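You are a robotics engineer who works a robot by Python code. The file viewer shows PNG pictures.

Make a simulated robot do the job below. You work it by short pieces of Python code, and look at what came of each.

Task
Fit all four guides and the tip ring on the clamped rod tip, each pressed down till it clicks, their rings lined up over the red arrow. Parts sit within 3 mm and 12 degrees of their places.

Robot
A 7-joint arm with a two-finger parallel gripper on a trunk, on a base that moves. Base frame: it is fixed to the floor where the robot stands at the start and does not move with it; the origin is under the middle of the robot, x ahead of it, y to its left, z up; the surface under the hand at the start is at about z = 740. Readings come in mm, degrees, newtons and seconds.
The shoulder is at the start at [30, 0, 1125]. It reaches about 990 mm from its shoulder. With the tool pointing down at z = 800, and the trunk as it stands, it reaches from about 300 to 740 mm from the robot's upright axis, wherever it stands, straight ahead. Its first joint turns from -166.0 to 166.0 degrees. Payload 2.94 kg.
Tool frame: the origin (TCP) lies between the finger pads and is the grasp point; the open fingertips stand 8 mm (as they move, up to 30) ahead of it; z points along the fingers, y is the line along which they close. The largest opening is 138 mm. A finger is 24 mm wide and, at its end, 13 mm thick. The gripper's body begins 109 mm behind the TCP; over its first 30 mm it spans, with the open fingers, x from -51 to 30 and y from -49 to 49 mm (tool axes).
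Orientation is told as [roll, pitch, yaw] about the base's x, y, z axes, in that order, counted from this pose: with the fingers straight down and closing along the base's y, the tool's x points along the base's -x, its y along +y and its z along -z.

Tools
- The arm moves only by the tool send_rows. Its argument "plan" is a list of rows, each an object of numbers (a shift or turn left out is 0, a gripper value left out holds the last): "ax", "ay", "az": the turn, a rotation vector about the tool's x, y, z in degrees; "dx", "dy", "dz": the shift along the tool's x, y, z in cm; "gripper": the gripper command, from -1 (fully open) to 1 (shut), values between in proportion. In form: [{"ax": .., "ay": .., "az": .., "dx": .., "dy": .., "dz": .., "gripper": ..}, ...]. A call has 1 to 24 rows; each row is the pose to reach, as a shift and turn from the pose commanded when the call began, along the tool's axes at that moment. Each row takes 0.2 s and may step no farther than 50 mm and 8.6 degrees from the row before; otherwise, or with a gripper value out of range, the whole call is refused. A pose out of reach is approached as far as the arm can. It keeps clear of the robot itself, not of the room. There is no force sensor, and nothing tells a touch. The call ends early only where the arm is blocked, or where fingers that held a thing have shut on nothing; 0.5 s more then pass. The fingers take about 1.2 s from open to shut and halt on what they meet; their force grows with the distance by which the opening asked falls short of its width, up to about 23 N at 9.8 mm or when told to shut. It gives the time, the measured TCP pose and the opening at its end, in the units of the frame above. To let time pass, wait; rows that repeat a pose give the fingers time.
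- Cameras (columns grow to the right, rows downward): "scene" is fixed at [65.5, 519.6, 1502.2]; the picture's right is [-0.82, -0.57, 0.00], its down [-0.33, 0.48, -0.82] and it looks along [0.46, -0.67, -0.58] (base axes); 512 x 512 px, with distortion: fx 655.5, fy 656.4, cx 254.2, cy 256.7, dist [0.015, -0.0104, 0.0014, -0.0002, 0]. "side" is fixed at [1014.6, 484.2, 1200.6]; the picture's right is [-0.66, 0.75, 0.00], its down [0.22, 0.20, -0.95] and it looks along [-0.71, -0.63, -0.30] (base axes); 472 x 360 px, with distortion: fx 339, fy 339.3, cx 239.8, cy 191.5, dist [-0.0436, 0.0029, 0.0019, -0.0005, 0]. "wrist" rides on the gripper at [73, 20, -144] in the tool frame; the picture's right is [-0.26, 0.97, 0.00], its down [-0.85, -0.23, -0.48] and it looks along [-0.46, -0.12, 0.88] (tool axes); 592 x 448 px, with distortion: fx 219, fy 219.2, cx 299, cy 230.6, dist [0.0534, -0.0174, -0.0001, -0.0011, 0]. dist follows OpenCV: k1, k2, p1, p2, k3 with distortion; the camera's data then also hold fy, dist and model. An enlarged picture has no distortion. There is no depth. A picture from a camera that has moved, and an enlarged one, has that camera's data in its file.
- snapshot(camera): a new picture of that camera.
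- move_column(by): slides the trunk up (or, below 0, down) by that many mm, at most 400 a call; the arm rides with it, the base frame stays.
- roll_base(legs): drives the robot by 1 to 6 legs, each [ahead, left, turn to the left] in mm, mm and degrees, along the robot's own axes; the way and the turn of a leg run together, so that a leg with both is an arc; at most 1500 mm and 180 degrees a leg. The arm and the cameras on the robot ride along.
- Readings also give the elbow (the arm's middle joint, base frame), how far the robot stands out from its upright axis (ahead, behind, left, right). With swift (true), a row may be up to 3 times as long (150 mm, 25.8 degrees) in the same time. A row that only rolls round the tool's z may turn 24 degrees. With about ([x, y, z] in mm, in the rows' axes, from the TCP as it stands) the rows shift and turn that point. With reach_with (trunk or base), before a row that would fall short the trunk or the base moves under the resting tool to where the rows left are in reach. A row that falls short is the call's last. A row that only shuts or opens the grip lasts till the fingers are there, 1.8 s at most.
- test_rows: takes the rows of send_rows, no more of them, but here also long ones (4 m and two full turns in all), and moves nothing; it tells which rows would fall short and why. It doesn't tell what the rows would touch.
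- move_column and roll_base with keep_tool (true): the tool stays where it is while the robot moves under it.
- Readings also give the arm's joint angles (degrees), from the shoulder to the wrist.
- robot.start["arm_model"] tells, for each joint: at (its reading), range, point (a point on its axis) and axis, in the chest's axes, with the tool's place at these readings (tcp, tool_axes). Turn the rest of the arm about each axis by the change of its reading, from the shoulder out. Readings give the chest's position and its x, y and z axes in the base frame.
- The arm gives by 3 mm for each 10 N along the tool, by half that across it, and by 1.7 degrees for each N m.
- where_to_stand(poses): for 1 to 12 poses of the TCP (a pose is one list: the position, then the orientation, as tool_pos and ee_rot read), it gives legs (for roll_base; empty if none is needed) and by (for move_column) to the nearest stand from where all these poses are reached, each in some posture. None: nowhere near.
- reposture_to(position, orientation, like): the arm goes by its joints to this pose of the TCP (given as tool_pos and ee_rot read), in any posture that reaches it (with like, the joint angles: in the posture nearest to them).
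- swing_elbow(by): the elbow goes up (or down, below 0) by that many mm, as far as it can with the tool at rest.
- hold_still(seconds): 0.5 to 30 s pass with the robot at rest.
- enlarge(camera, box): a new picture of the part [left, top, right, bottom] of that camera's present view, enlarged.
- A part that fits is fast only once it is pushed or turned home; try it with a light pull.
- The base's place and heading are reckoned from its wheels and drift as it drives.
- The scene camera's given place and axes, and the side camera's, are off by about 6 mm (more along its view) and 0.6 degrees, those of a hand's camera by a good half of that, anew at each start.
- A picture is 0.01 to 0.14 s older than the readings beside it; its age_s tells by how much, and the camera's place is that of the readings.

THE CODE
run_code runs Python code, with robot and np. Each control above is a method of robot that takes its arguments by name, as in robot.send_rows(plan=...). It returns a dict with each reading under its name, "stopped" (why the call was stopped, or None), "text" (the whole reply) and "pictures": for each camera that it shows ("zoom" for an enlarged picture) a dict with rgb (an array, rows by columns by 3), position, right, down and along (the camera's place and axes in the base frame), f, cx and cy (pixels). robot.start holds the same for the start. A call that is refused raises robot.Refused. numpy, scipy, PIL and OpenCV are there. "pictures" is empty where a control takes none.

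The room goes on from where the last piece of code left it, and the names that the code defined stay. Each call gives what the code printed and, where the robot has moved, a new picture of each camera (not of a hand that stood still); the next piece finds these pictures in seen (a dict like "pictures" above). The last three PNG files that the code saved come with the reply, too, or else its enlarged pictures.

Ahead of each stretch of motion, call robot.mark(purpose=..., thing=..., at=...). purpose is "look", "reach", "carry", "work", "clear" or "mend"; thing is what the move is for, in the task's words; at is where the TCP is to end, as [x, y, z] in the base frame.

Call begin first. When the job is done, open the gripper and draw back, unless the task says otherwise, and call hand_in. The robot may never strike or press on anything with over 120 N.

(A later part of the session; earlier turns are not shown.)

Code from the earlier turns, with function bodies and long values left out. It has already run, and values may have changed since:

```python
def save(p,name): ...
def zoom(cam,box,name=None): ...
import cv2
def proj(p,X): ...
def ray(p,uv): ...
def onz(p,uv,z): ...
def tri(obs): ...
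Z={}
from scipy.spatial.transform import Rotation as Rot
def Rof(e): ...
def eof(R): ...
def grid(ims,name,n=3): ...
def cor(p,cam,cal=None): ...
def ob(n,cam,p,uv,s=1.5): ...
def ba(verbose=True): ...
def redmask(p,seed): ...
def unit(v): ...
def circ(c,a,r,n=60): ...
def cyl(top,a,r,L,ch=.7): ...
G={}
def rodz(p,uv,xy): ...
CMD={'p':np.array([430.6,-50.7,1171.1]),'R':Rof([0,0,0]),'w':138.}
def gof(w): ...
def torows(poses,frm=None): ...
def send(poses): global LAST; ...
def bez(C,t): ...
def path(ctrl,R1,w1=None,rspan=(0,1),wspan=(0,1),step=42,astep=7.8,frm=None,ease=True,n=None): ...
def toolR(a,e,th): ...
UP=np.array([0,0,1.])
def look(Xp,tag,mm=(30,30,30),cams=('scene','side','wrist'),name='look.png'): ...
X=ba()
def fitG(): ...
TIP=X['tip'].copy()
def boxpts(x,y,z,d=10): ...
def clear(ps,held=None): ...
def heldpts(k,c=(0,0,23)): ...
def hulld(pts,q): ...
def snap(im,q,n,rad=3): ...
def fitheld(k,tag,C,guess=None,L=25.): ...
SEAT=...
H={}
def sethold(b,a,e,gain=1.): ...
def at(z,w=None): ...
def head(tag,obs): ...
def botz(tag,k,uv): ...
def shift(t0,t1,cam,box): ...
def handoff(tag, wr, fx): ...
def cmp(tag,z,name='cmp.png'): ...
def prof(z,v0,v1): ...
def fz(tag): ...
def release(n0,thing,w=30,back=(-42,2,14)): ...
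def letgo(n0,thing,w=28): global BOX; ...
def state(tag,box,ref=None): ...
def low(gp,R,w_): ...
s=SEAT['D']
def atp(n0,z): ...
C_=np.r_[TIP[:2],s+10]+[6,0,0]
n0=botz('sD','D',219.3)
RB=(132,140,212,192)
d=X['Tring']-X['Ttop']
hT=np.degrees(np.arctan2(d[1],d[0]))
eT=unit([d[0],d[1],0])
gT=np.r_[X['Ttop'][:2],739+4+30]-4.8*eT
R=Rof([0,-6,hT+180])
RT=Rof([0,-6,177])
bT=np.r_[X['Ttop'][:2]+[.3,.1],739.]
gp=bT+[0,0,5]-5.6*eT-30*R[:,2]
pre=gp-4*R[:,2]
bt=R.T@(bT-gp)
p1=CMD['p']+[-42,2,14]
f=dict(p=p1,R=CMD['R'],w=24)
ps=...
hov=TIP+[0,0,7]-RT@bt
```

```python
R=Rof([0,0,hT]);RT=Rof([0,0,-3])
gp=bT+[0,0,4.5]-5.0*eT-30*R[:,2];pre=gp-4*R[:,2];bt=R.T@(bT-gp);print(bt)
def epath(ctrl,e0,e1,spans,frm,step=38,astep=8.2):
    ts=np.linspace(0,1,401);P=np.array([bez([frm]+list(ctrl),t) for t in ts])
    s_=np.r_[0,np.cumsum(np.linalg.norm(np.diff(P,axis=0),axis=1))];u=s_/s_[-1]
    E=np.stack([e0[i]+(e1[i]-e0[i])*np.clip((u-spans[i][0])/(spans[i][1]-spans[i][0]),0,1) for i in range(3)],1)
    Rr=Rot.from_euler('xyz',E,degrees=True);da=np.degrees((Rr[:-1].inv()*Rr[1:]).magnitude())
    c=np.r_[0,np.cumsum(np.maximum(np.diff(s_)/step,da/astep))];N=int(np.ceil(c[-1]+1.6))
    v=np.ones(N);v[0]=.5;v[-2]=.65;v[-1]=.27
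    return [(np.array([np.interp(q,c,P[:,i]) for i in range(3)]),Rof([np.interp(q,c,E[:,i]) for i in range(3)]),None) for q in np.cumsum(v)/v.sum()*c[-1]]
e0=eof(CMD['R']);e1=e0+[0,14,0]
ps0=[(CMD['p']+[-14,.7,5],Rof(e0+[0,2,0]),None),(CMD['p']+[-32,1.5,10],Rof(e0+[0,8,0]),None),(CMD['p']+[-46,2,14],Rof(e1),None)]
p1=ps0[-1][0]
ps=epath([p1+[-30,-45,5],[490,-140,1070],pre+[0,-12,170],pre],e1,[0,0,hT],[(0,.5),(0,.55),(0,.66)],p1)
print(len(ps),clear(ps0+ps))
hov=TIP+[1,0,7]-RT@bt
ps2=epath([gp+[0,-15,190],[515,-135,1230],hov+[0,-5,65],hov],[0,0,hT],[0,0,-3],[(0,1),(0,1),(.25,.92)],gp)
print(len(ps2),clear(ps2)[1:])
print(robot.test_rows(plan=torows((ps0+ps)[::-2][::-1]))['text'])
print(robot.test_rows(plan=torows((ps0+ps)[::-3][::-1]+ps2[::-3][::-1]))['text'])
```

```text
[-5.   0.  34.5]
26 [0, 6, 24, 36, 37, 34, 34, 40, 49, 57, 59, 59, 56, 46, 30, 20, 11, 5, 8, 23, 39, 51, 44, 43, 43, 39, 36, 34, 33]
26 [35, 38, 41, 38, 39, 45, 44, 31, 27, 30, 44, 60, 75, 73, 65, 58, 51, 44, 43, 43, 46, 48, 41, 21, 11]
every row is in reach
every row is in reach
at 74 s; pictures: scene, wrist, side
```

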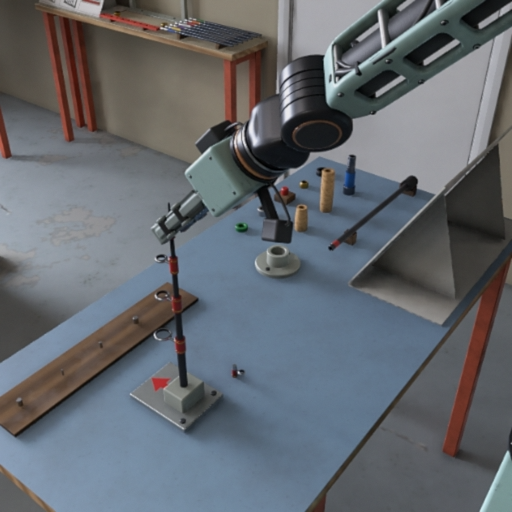

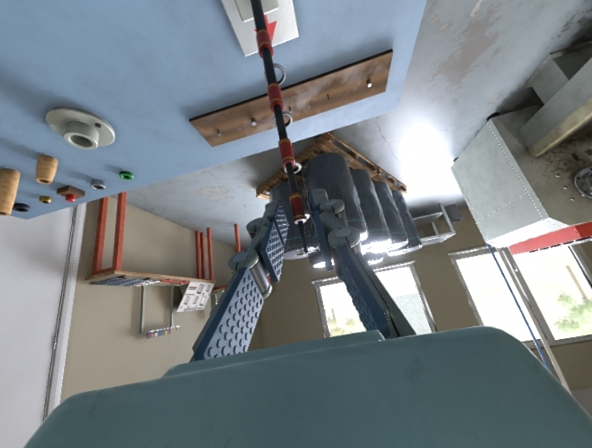

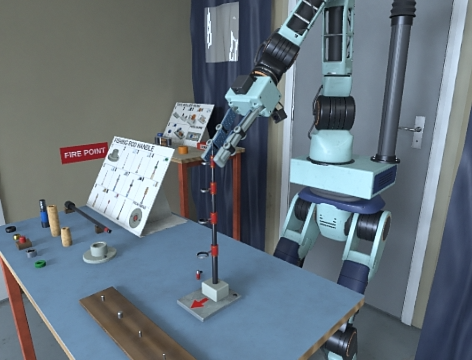

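```python
ps=epath([p1+[-30,-45,8],[500,-135,1110],pre+[0,-12,200],pre],e1,[0,0,hT],[(0,.4),(0,.42),(0,.47)],p1,astep=8.4)
print(len(ps),clear(ps0+ps));print(np.array([np.r_[p[0],eof(p[1])] for p in ps]))
print(robot.test_rows(plan=torows((ps0+ps)[::-2][::-1]))['text'])
```

```text
27 [0, 6, 24, 36, 37, 32, 31, 34, 41, 49, 52, 53, 57, 62, 69, 64, 58, 52, 52, 54, 60, 57, 52, 49, 44, 41, 38, 35, 34, 33]
[[ 484.83    1.93 1090.06    0.28  -28.84   -7.62]
 [ 481.24   -6.61 1091.37    0.26  -27.16  -15.7 ]
 [ 478.99  -15.65 1092.37    0.25  -25.49  -23.78]
 [ 477.89  -24.94 1092.87    0.23  -23.82  -31.86]
 [ 477.78  -34.3  1092.66    0.21  -22.15  -39.94]
 [ 478.54  -43.57 1091.55    0.19  -20.48  -48.02]
 [ 480.03  -52.55 1089.35    0.18  -18.81  -56.1 ]
 [ 482.14  -61.   1085.92    0.16  -17.14  -64.18]
 [ 484.7   -68.68 1081.21    0.14  -15.47  -72.26]
 [ 487.53  -75.38 1075.31    0.13  -13.8   -80.34]
 [ 490.45  -81.02 1068.41    0.11  -12.12  -88.42]
 [ 493.32  -85.61 1060.77    0.09  -10.45  -96.51]
 [ 496.07  -89.29 1052.6     0.08   -8.78 -104.59]
 [ 498.66  -92.17 1044.06    0.06   -7.11 -112.67]
 [ 501.08  -94.39 1035.27    0.04   -5.44 -120.76]
 [ 503.31  -96.07 1026.32    0.02   -3.76 -128.84]
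 [ 505.38  -97.3  1017.26    0.01   -2.09 -136.93]
 [ 507.29  -98.17 1008.11    0.     -0.42 -145.01]
 [ 509.08  -98.73  998.77    0.      0.   -153.23]
 [ 510.74  -99.04  989.34    0.      0.   -161.49]
 [ 515.05  -98.76  960.36    0.      0.   -164.12]
 [ 519.16  -96.73  923.29    0.      0.   -164.12]
 [ 522.03  -93.79  886.17    0.      0.   -164.12]
 [ 523.89  -90.58  849.      0.      0.   -164.12]
 [ 524.91  -87.54  811.78    0.      0.   -164.12]
 [ 525.18  -85.82  787.57    0.      0.   -164.12]
 [ 525.2   -85.19  777.5     0.      0.   -164.12]]
every row is in reach
at 74 s; pictures: scene, wrist, side
```

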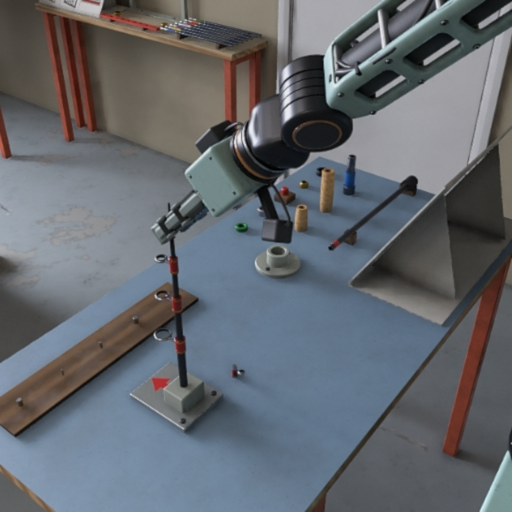

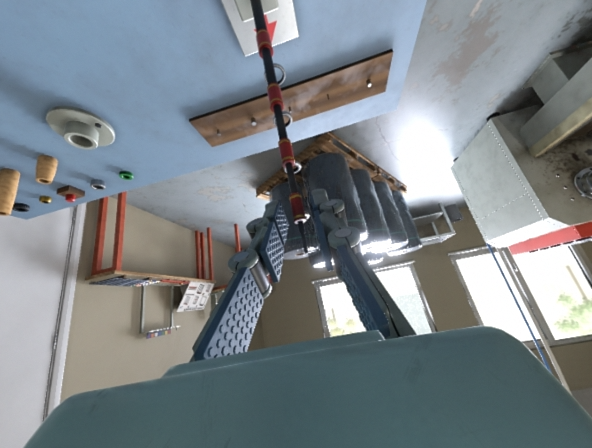

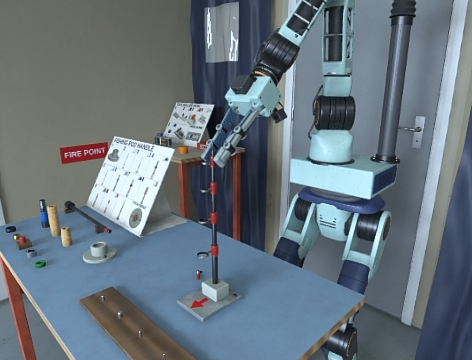

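```python
ps0=[(CMD['p']+[-14,.7,5],CMD['R'],None),(CMD['p']+[-46,2,14],CMD['R'],None)]
ps=epath([p1+[-32,-45,8],[500,-138,1110],pre+[0,-12,200],pre],e0,[0,0,hT],[(0,.4),(0,.4),(0,.47)],p1,astep=8.4)
c_=clear(ps0+ps);print(len(ps),c_);assert min(c_[2:])>28
robot.mark(purpose='clear',thing='fourth guide',at=p1.tolist())
r=send(ps0)
robot.mark(purpose='reach',thing='tip ring',at=gp.tolist())
if not r['stopped']: r=send(ps[:-5])
```

```text
28 [0, 9, 32, 33, 29, 29, 31, 39, 48, 52, 53, 54, 58, 63, 64, 58, 54, 52, 52, 56, 64, 57, 52, 50, 44, 41, 38, 35, 34, 33]
t 75.3 stopped None cmd [ 487.2     5.91 1089.36] [  0.29 -43.67  -3.58] | got [486.8, 5.2, 1088.8] [0.3, -43.5, -3.6] w 24.1 
  j [-38.2, -10.3, -32.0, 138.8, -60.5, 12.4, 63.7] elbow [14.7, -38.3, 1487.5] chest [-0.0, 0.2, 1124.2]
t 80.4 stopped None cmd [519.36 -96.99 920.44] [   0.      0.   -164.12] | got [517.1, -99.1, 921.6] [-0.1, 0.0, -164.2] w 24.1 
  j [-17.2, 38.1, -38.4, 101.7, 29.7, 50.8, 129.6] elbow [268.3, 53.2, 1393.1] chest [-0.5, 0.0, 1124.8]
at 80 s; pictures: scene, wrist, side
```

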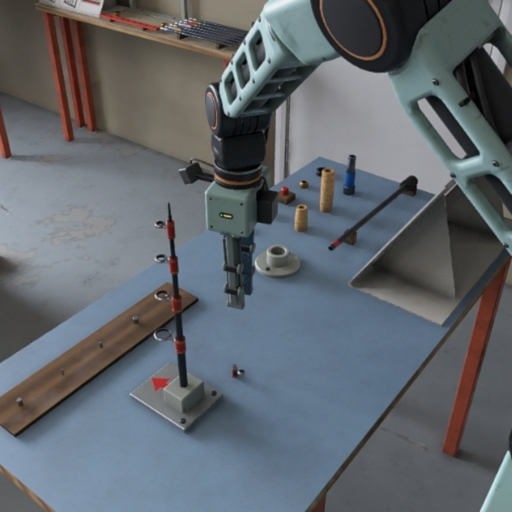

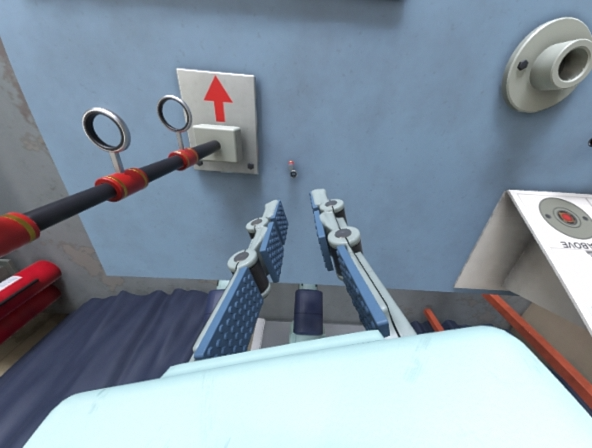

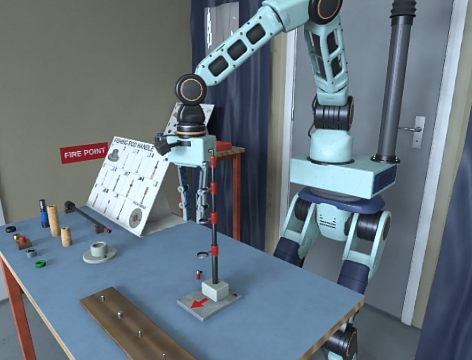

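```python
r=send(ps[-5:])
look(bT+[0,0,15],'preT',(30,30,25));
```

```text
t 81.8 stopped None cmd [525.2  -85.19 777.5 ] [   0.      0.   -164.12] | got [523.4, -85.7, 779.8] [0.0, 0.1, -164.2] w 24.1 
  j [-11.5, 53.2, -28.5, 100.4, 39.7, 36.8, 124.1] elbow [334.1, 42.4, 1315.6] chest [-0.4, 0.0, 1124.8]
at 82 s; pictures: scene, wrist, side, look.png
```

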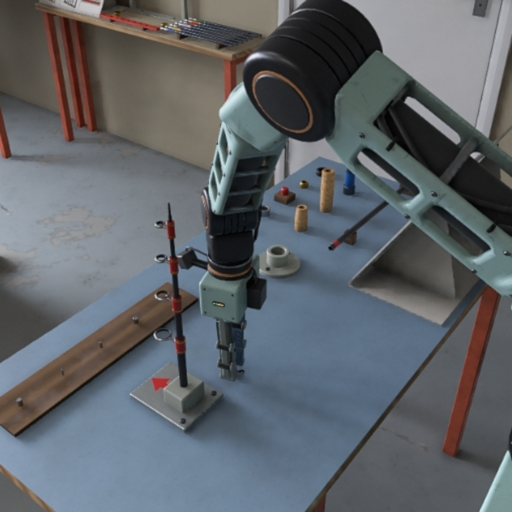

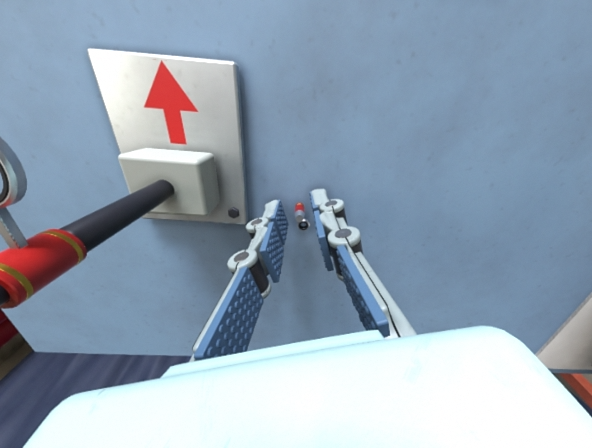

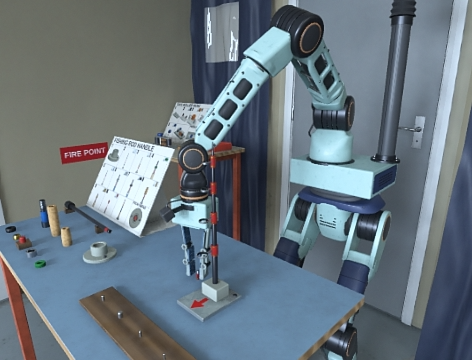

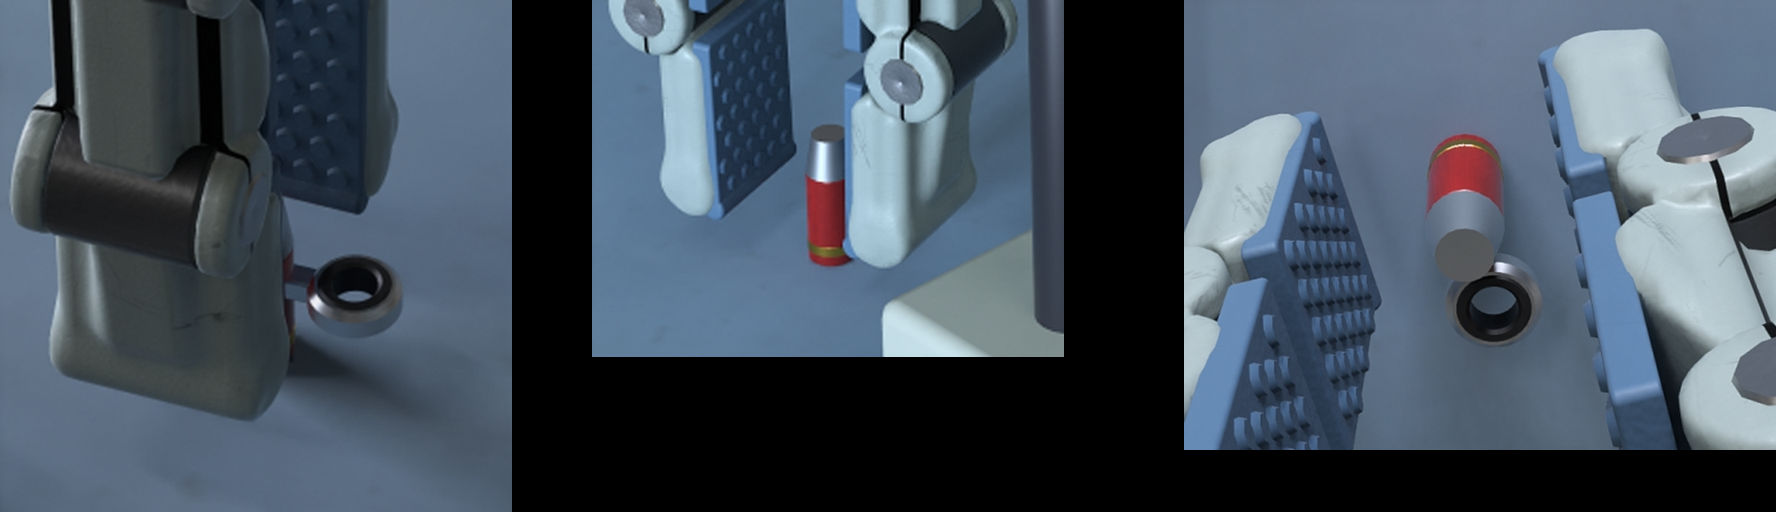

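```python
d=handoff('preT',[(X['Ttop'],(280,255)),(X['Tring'],(310,311))],[('side',np.array([12,13.5,30]),(126,219)),('side',np.array([-12,13.,30]),(203,154)),('scene',np.array([-12,13.5,30]),(361,213))])
assert np.linalg.norm(d)<4
gp2=gp-d*[1,.85,.8]
r=send([(gp2+[0,0,1],R,20),(gp2,R,20)])
look(bT+[0,0,15],'preT2',(30,30,25));
```

```text
true-cmd [-1.71 -1.25  2.94] tool [-1.98  0.73 -2.94] [ 0.06 -0.49  0.42  2.99  0.73  2.26  0.56 -1.61 -0.08 -1.26  0.42  3.12 -0.67]
t 82.5 stopped None cmd [526.91 -84.13 771.15] [   0.      0.   -164.12] | got [526.9, -84.4, 773.0] [-0.1, 0.1, -164.2] w 20.2 
  j [-11.3, 54.3, -28.0, 99.7, 40.1, 36.4, 124.1] elbow [338.7, 44.9, 1310.4] chest [-0.3, 0.0, 1124.8]
at 83 s; pictures: scene, wrist, side, look.png
```

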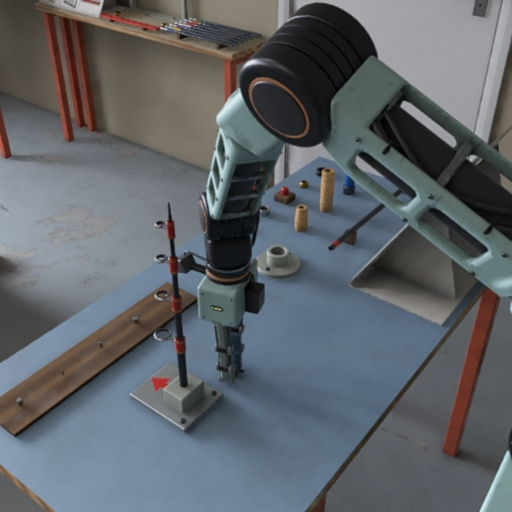

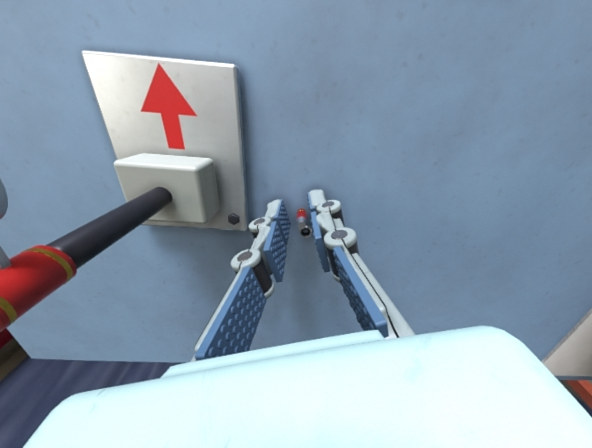

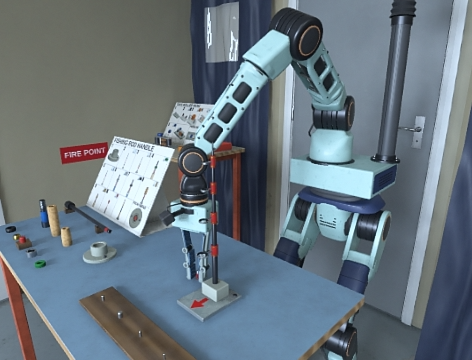

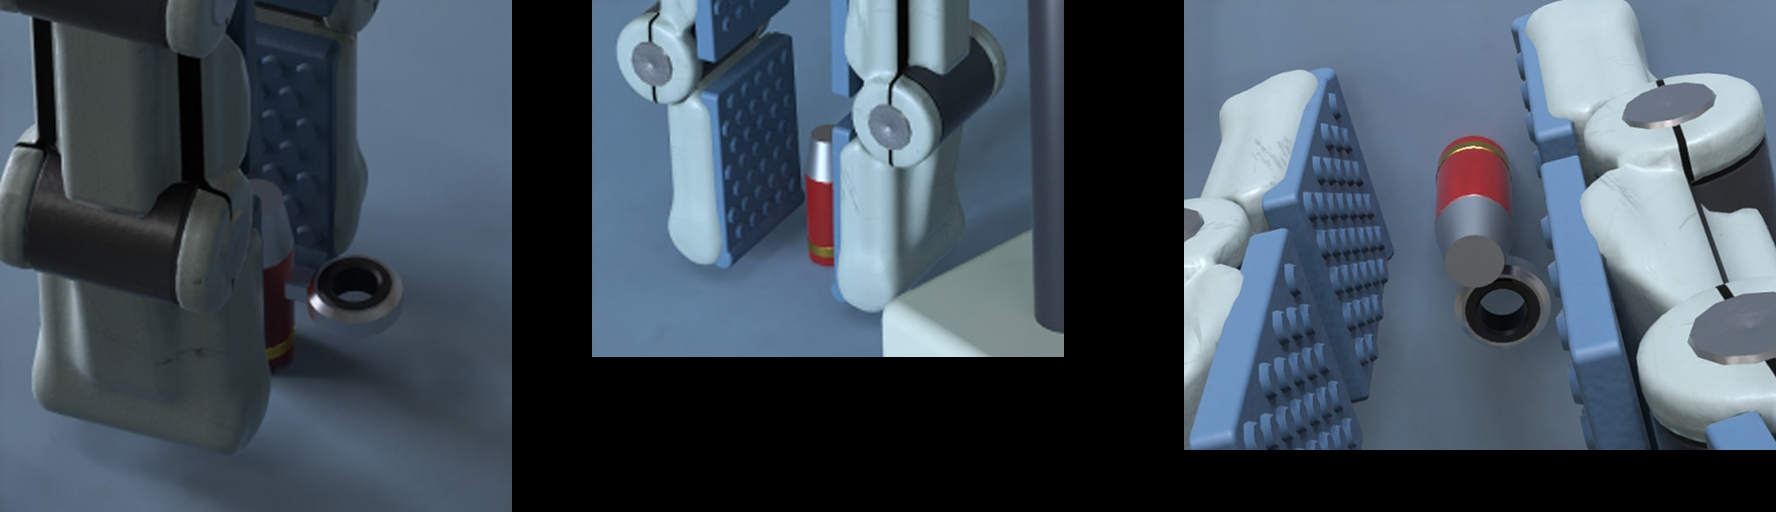

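```python
d=handoff('preT2',[(X['Ttop'],(290,261)),(X['Tring'],(319,313))],[('side',np.array([12,11.5,30]),(134,267)),('side',np.array([12,-11.5,30]),(247,301))])
off=R.T@(bT-(CMD['p']+d));print('sleeve bottom in tool',off)
assert abs(off[1])<1.2 and -8<off[0]<-4
r=send([(CMD['p'].copy(),R,0)])
look(bT+[0,0,15],'gT',(30,30,25));
```

```text
true-cmd [-1.51 -0.78  1.33] tool [-1.66  0.34 -1.33] [-1.   -0.34 -0.35  0.98 -1.39  0.43 -1.2  -1.26  1.03 -1.43  0.32]
sleeve bottom in tool [-5.27  0.21 33.48]
t 83.3 stopped None cmd [526.91 -84.13 771.15] [   0.      0.   -164.12] | got [527.0, -84.4, 772.9] [-0.1, 0.1, -164.2] w 9.0 
  j [-11.3, 54.3, -28.0, 99.7, 40.1, 36.4, 124.1] elbow [338.7, 44.9, 1310.4] chest [-0.3, 0.0, 1124.8]
at 83 s; pictures: scene, wrist, side, look.png
```

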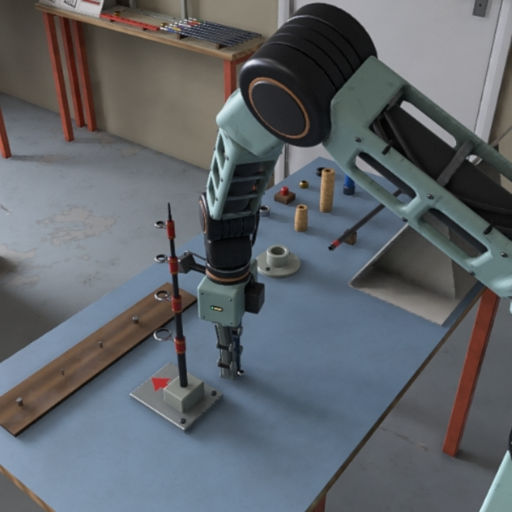

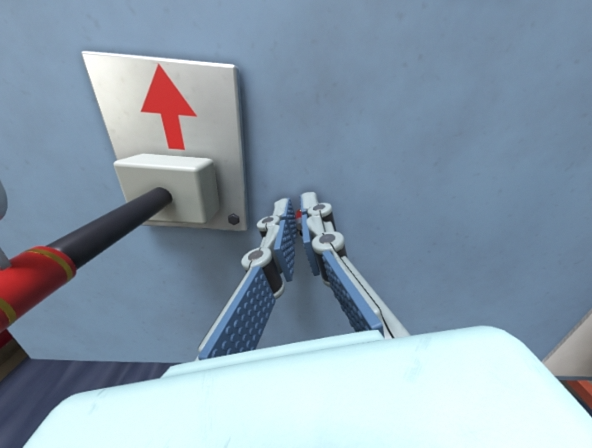

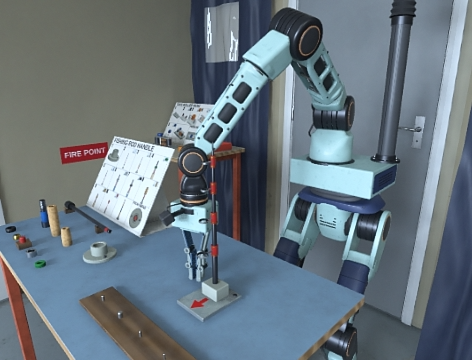

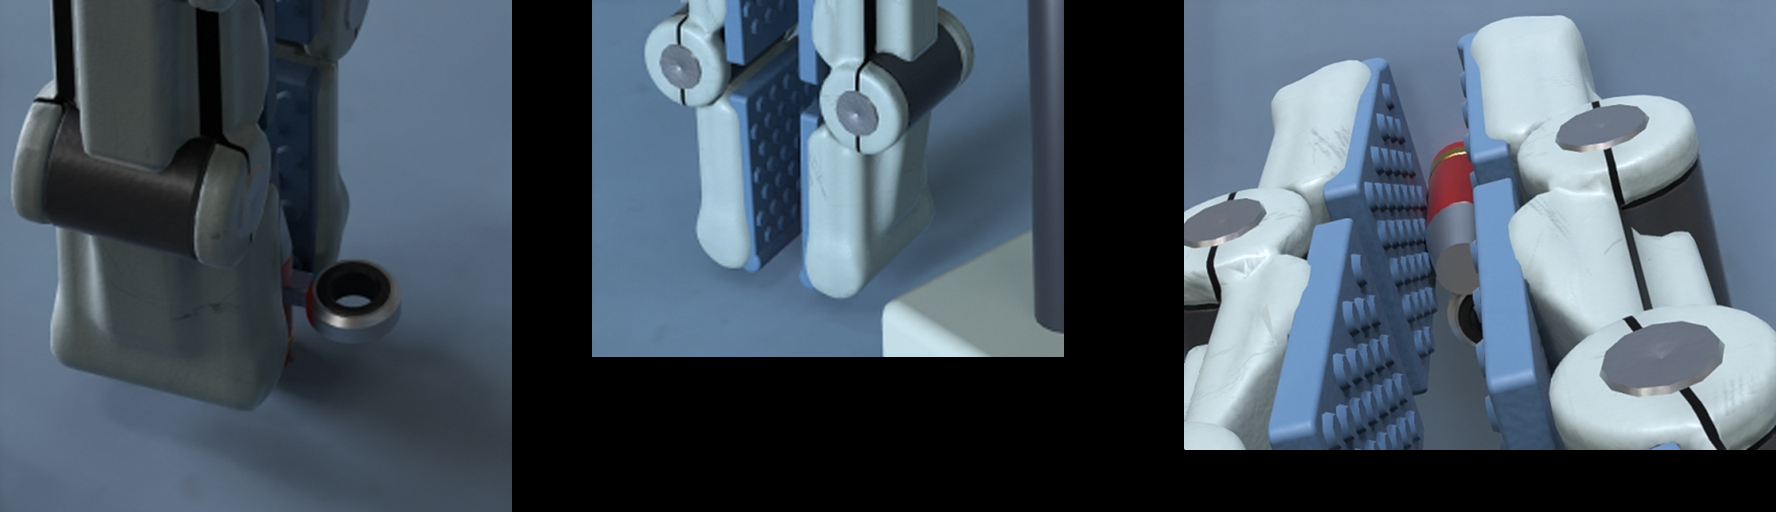

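```python
bt=np.array([-5.3,0,33.5]);hov=TIP+[1,0,5]-RT@bt
Cc=[CMD['p'],CMD['p']+[-3,-14,190],[510,-150,1225],hov+[0,-5,60],hov]
P=np.array([bez(Cc,t) for t in np.linspace(0,1,401)]);S=np.r_[0,np.cumsum(np.linalg.norm(np.diff(P,axis=0),axis=1))]
ds=np.array([16,36,46,46,42,34,27,22,19,17,16,15,14,14,14,13,13,12,12,11,9,7,4,1.5]);ds*=S[-1]/ds.sum()
dy=np.array([0,2,5,7.5]+[8.3]*16+[7.5,5,1.3,0]);dy*=(-3-hT)/dy.sum();print(ds.max(),dy.max())
ps=[(np.array([np.interp(q,S,P[:,i]) for i in range(3)]),Rof([0,0,hT+y]),None) for q,y in zip(np.cumsum(ds),np.cumsum(dy))]
c_=clear(ps,cyl(bt-[0,0,24],-UP,4.2,24));print(c_)
assert min(c_[:-5])>30
tr=robot.test_rows(plan=torows(ps))['text'];print(tr);assert 'every row' in tr
robot.mark(purpose='carry',thing='tip ring',at=hov.tolist())
r=send(ps)
look(TIP+[0,0,8],'hT',(24,22,22));
```

```text
48.34468086271674 8.300994811801282
[32, 34, 36, 37, 45, 56, 58, 71, 88, 86, 80, 71, 61, 53, 48, 45, 43, 42, 36, 26, 17, 10, 7, 5]
every row is in reach
t 88.3 stopped None cmd [ 544.18    3.32 1133.52] [ 0.  0. -3.] | got [543.9, 3.4, 1134.7] [-0.1, -0.1, -2.8] w 9.0 
  j [-8.2, 21.8, -10.8, 80.8, 4.1, 77.7, 0.1] elbow [193.0, 17.4, 1444.6] chest [-0.3, 0.0, 1124.8]
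at 88 s; pictures: scene, wrist, side, look.png
```

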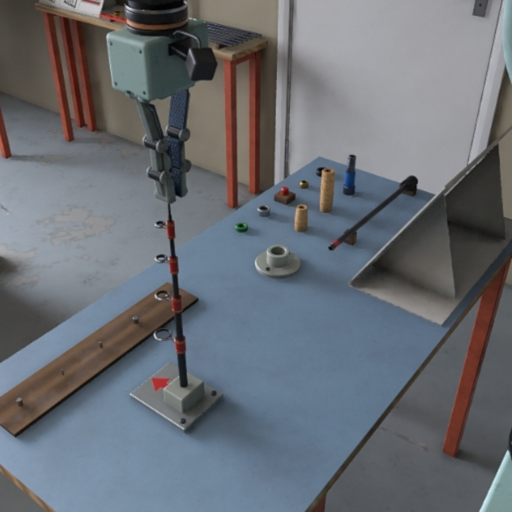

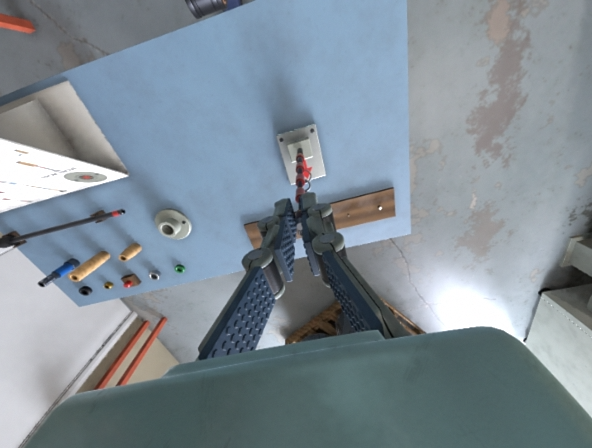

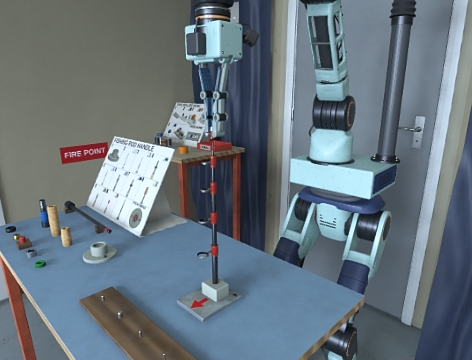

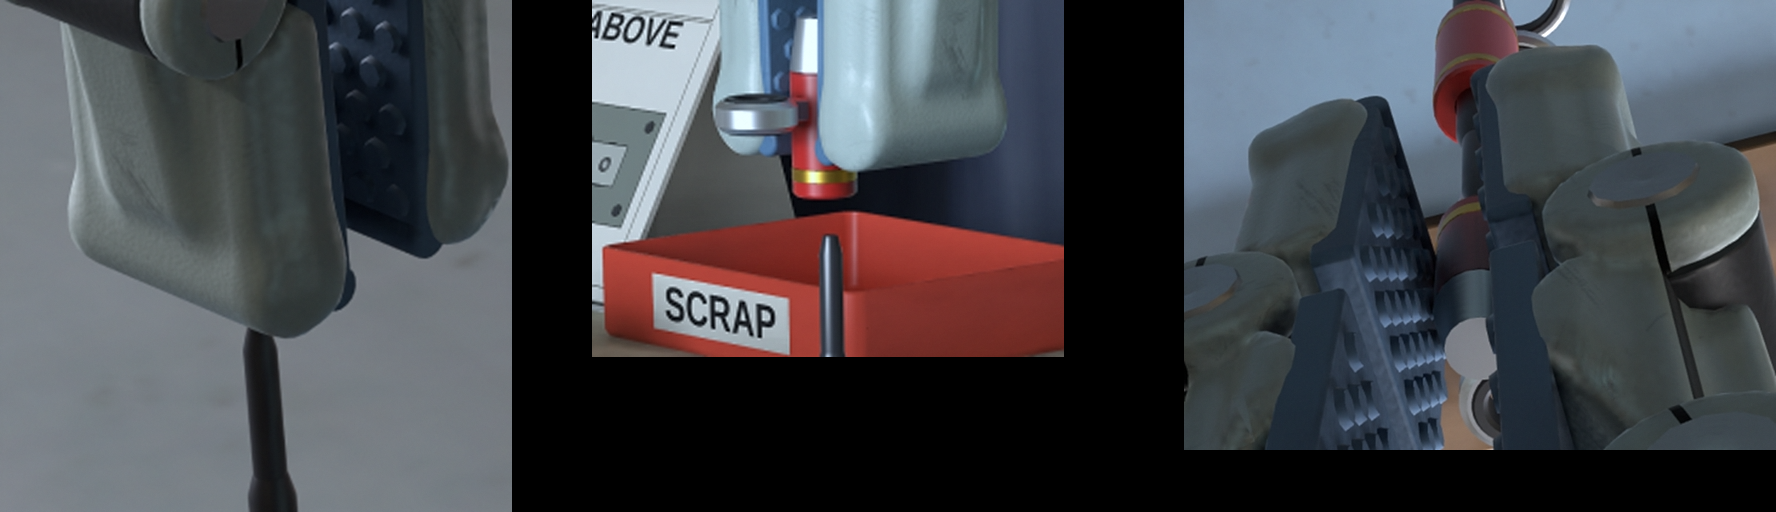

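```python
def wz(tag):
    p=zoom('wrist',[282,191,318,227]);Z['wrist',tag+'w']=p
    im=(255*(p['rgb']/255.)**.55).astype(np.uint8);im2=im.copy();c=cor(p,'wrist')
    for z,r_ in [(1044.2,5),(1068.2,5),(1068.2,2.25),(1076,2.25),(1079,1.56),(1090,1.56)]:
        for u,v in proj(c,circ(np.r_[TIP[:2],z],UP,r_)): cv2.circle(im2,(int(round(u)),int(round(v))),0,(0,255,0))
    grid([cv2.resize(i[:,146:446],None,fx=2,fy=2,interpolation=cv2.INTER_CUBIC) for i in (im,im2)],'w.png');print(p['f'],p['rgb'].shape)
wz('hT')
```

```text
2746.6 (450, 592, 3)
at 88 s; pictures: w.png
```

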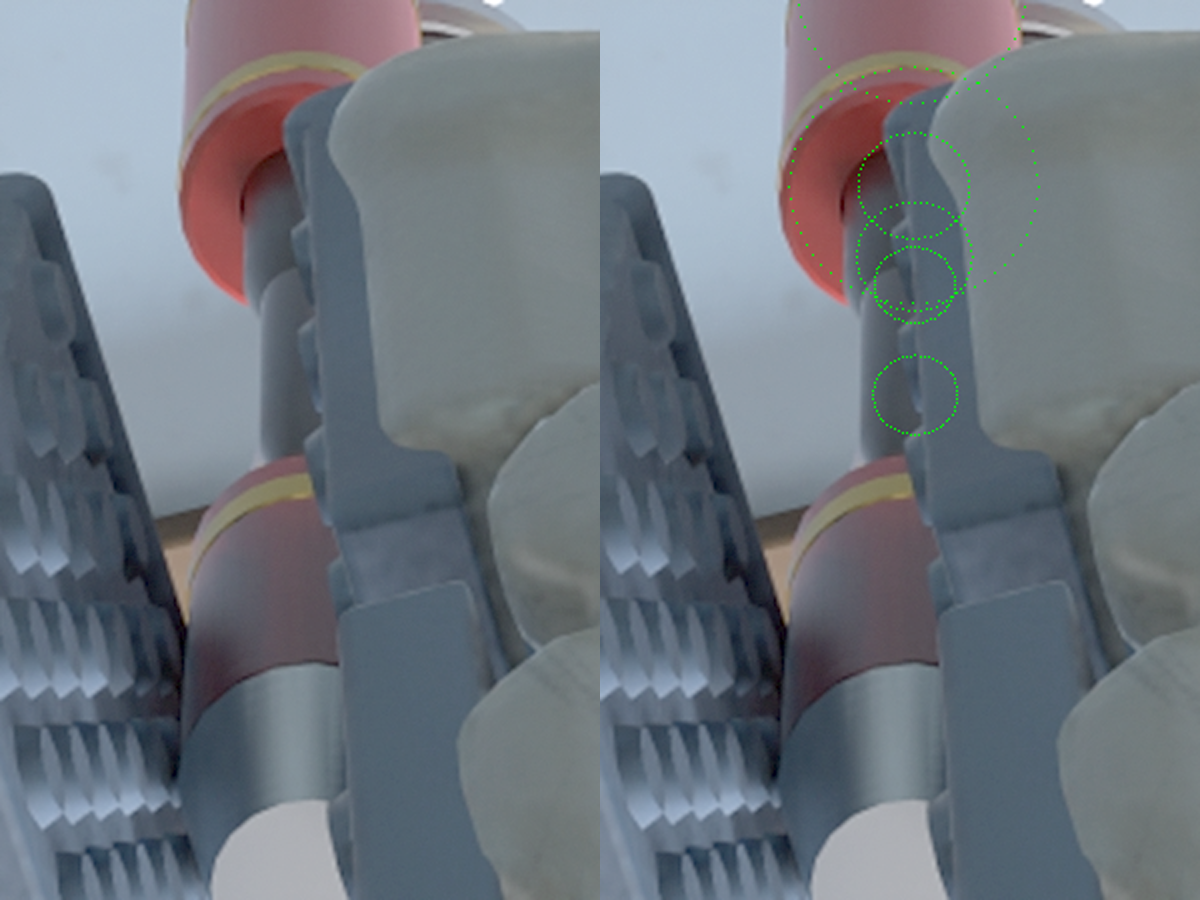

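```python
H['R']=CMD['R'];H['b']=CMD['R'].T@(TIP+[.5,-.2,5.1]-CMD['p']);s=SEAT['T']
robot.mark(purpose='carry',thing='tip ring',at=at(s+1)[0].tolist())
r=send([at(1098),at(1096.7),at(1096.3)])
look(TIP+[0,0,8],'hT2',(24,22,22));wz('hT2')
```

```text
t 89.1 stopped None cmd [ 543.68    3.52 1129.7 ] [ 0.  0. -3.] | got [542.6, 4.9, 1130.0] [0.0, -0.1, -2.8] w 9.0 
  j [-8.3, 21.9, -10.8, 81.3, 4.2, 77.1, 0.3] elbow [193.0, 17.4, 1444.6] chest [-0.3, 0.0, 1124.8]
2746.6 (450, 592, 3)
at 89 s; pictures: scene, wrist, side, look.png, w.png
```

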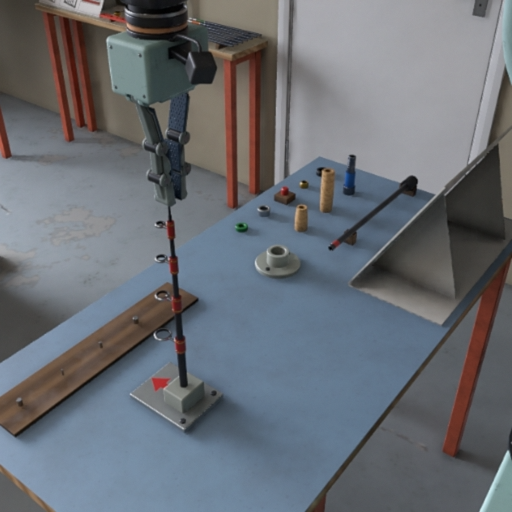

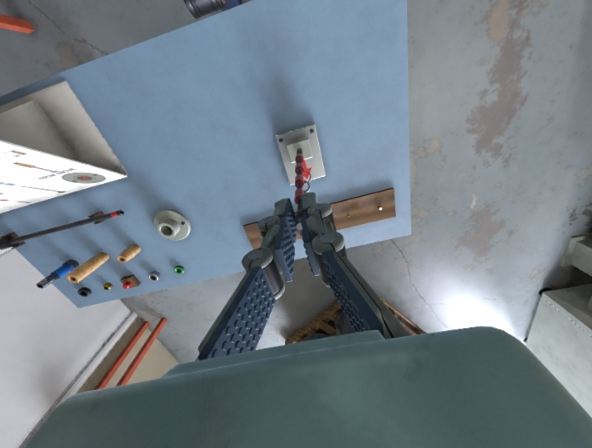

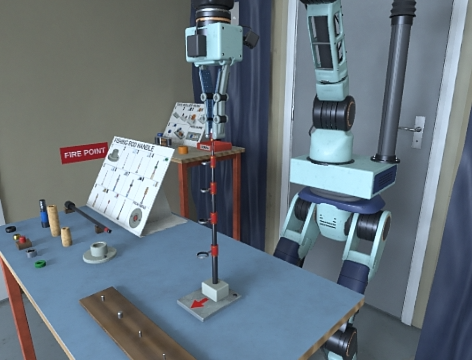

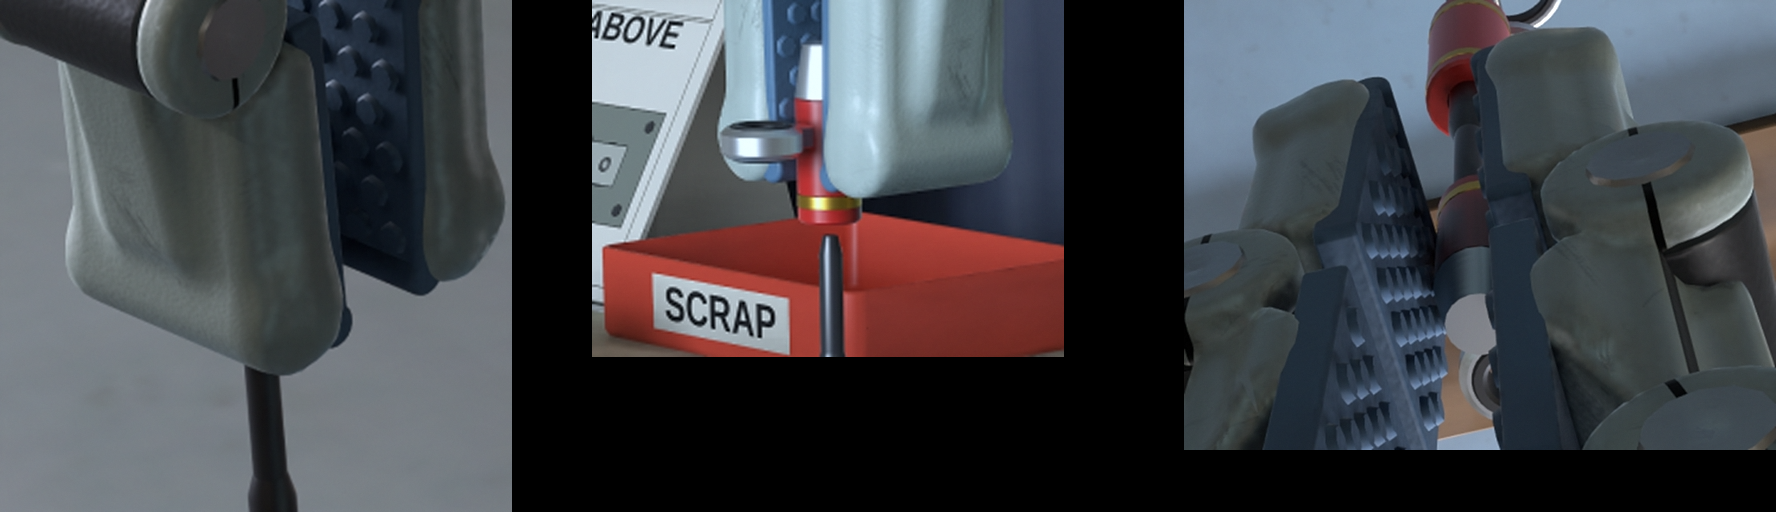

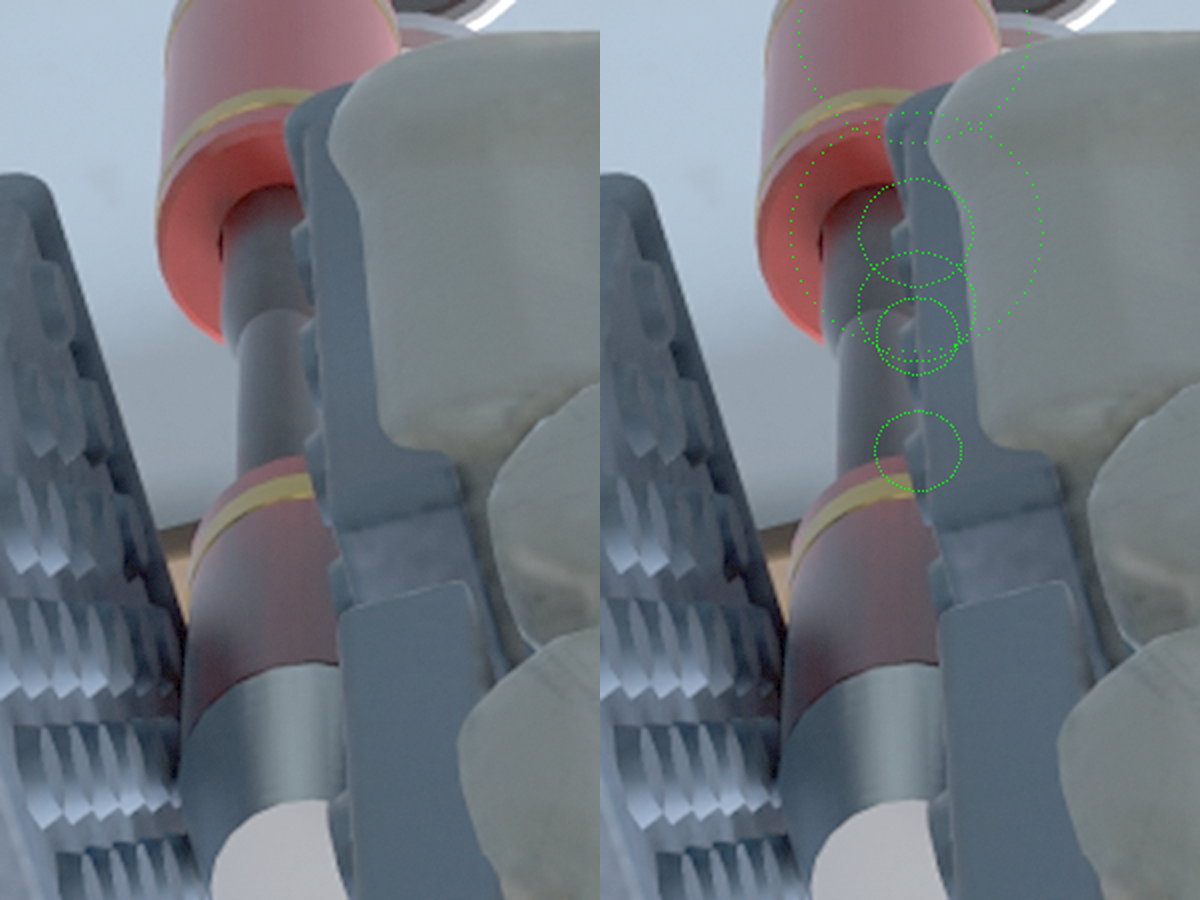

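```python
H['b']=CMD['R'].T@(TIP+[.6,.55,1.6]-CMD['p'])
r=send([at(1096.1),at(1095.8),at(1095.6)])
look(TIP+[0,0,8],'hT3',(24,22,22));wz('hT3')
def offT(tag):
    a=shift('hTw',tag+'w','wrist',(230,20,275,110));b=shift('hT',tag,'side',(195,60,300,180))
    u=-.05-a[0]/12.5;v=-.6+(b[0]-.013*b[1])/8.1
    xy=np.linalg.solve([[.31,.95],[-.72,.7]],[u,v]);z=5.1-b[1]/8.05;print('offset',xy,z,a,b);return np.r_[xy,z]
offT('hT2');o=offT('hT3')
```

```text
t 89.9 stopped None cmd [ 543.08    2.97 1128.68] [ 0.  0. -3.] | got [543.9, 3.5, 1129.5] [0.0, -0.1, -2.8] w 9.0 
  j [-8.2, 21.8, -10.8, 81.6, 4.1, 76.9, 0.2] elbow [193.0, 17.4, 1444.6] chest [-0.3, 0.0, 1124.8]
2746.6 (450, 592, 3)
offset [0.66 0.67] 1.7863928374296387 [-11.16  18.42   0.99] [ 5.15 26.67  1.  ]
offset [-0.23 -0.05] 0.8021914653896545 [ 0.86 32.03  1.  ] [ 6.35 34.6   1.  ]
at 90 s; pictures: scene, wrist, side, look.png, w.png
```

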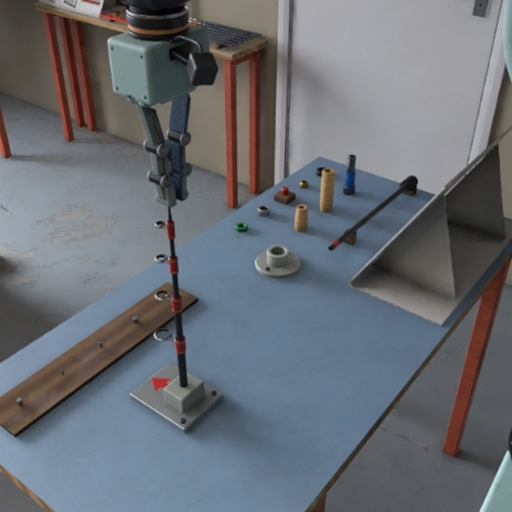

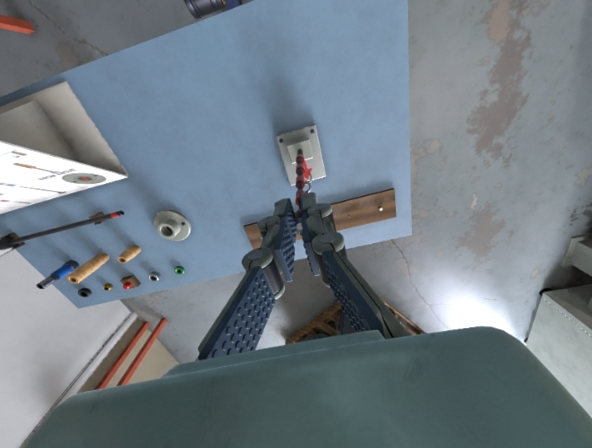

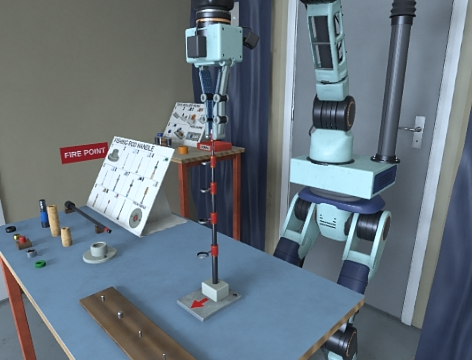

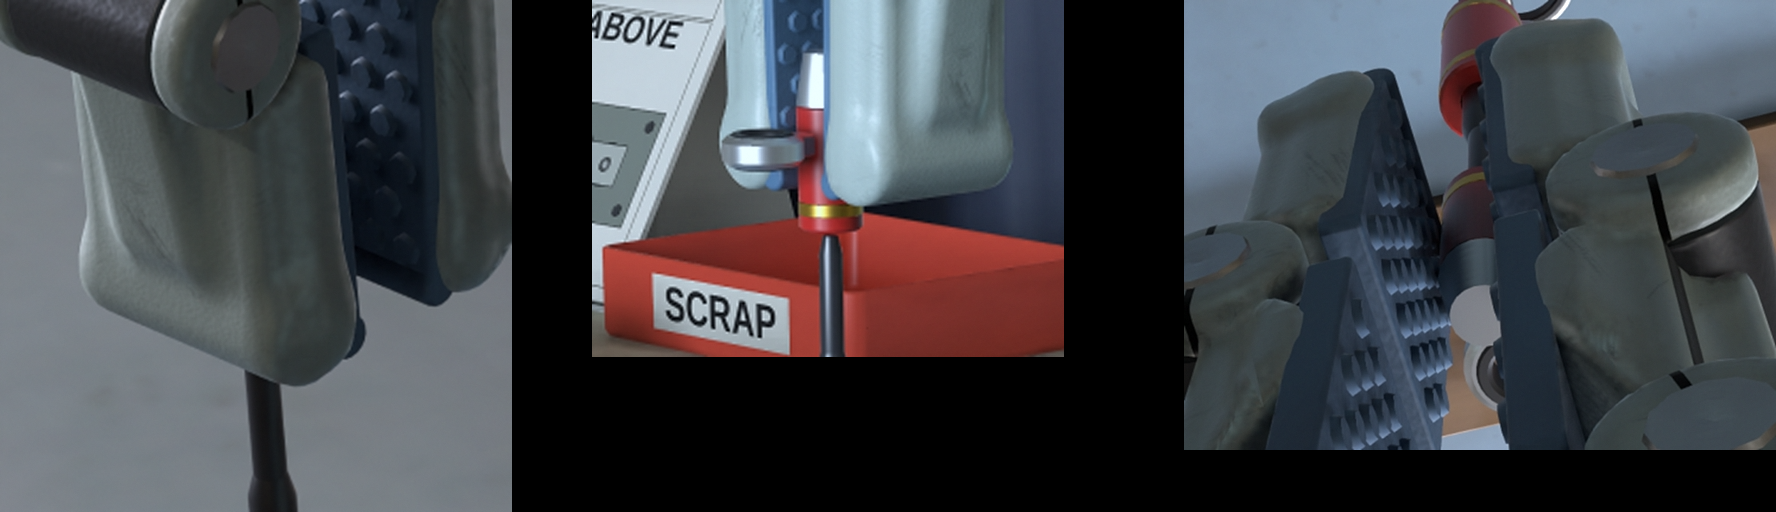

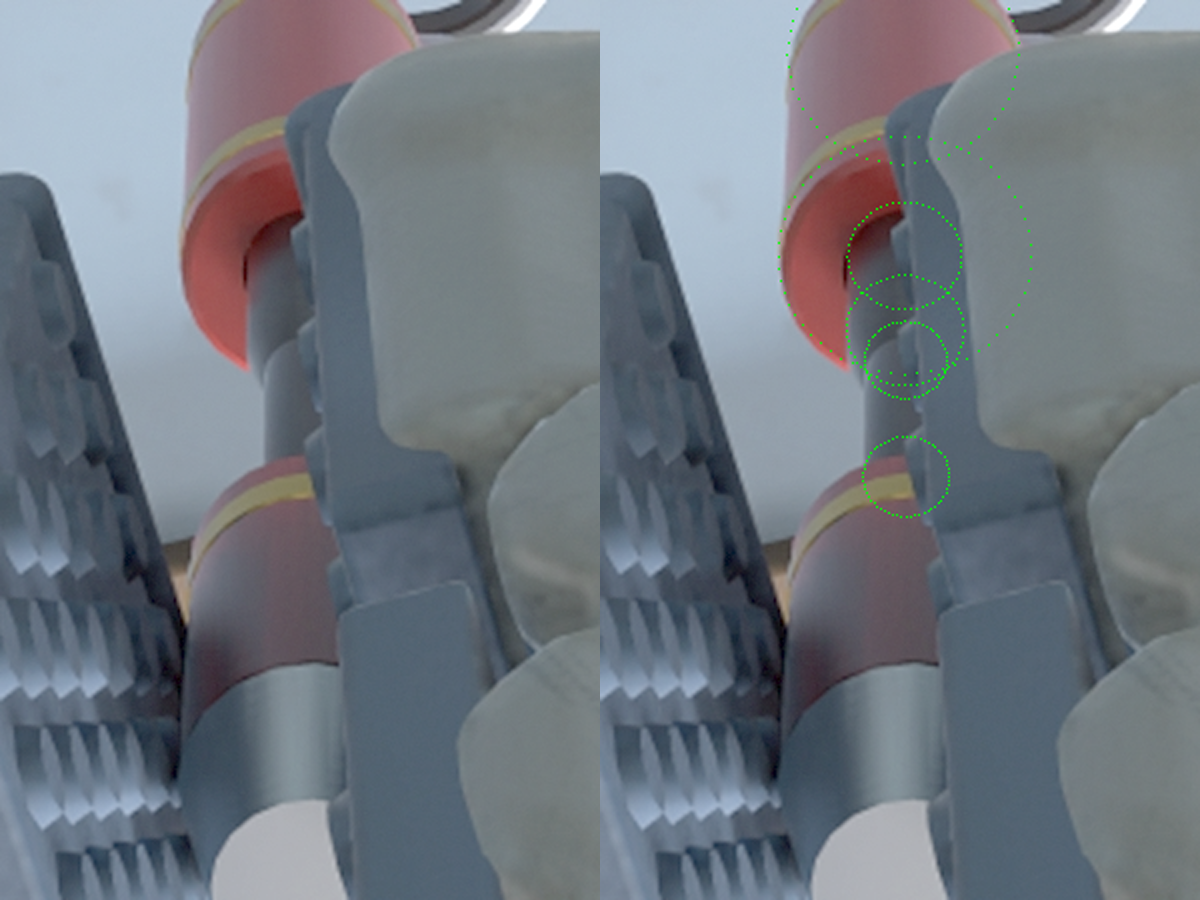

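```python
H['b']=CMD['R'].T@(TIP+[-.15,-.03,o[2]]-CMD['p']);PD=np.array([0,0,1.]);n0=1078.3
robot.mark(purpose='work',thing='tip ring',at=at(n0-5)[0].tolist())
r=send([at(z) for z in (1095,1093.5,1091.5,1089.5)])
look(TIP+[0,0,8],'iT',(24,22,22));bb=shift('hT','iT','side',(195,60,300,180));zi=5.1-bb[1]/8.05;print('in by',zi,bb)
if zi<-4:
    H['b']=H['b']+CMD['R'].T@[0,0,TIP[2]+zi-1089.5]
    r=send([at(z) for z in (1086,1082,n0+.5,n0-2.5,n0-4.5,n0-5)])
    C_=np.r_[TIP[:2],s+10]+[6,0,0]
    look(TIP+[0,0,8],'iT2',(24,22,22),name='a.png');bb=shift('hT','iT2','side',(195,60,300,180));print('in by',5.1-bb[1]/8.05,bb)
    state('sT',None);cmp('sT',1075)
```

```text
t 91.0 stopped None cmd [ 543.23    3.   1122.36] [ 0.  0. -3.] | got [543.1, 3.4, 1123.3] [0.1, 0.0, -3.0] w 9.0 
  j [-8.2, 22.0, -10.8, 82.4, 4.2, 76.0, 0.1] elbow [197.3, 15.2, 1447.0] chest [-0.2, 0.0, 1124.8]
in by -5.127587208244371 [ 3.67 82.33  0.96]
t 92.3 stopped None cmd [ 543.23    3.   1105.78] [ 0.  0. -3.] | got [541.6, 2.4, 1113.2] [0.1, -0.4, -3.0] w 9.0 
  j [-8.2, 22.1, -10.7, 84.1, 4.2, 73.8, 0.1] elbow [195.8, 16.5, 1448.7] chest [-0.3, -0.8, 1125.6]
in by -14.751900657511646 [  8.35 159.81   0.97]
at 92 s; pictures: scene, wrist, side, a.png, look.png, cmp.png
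```

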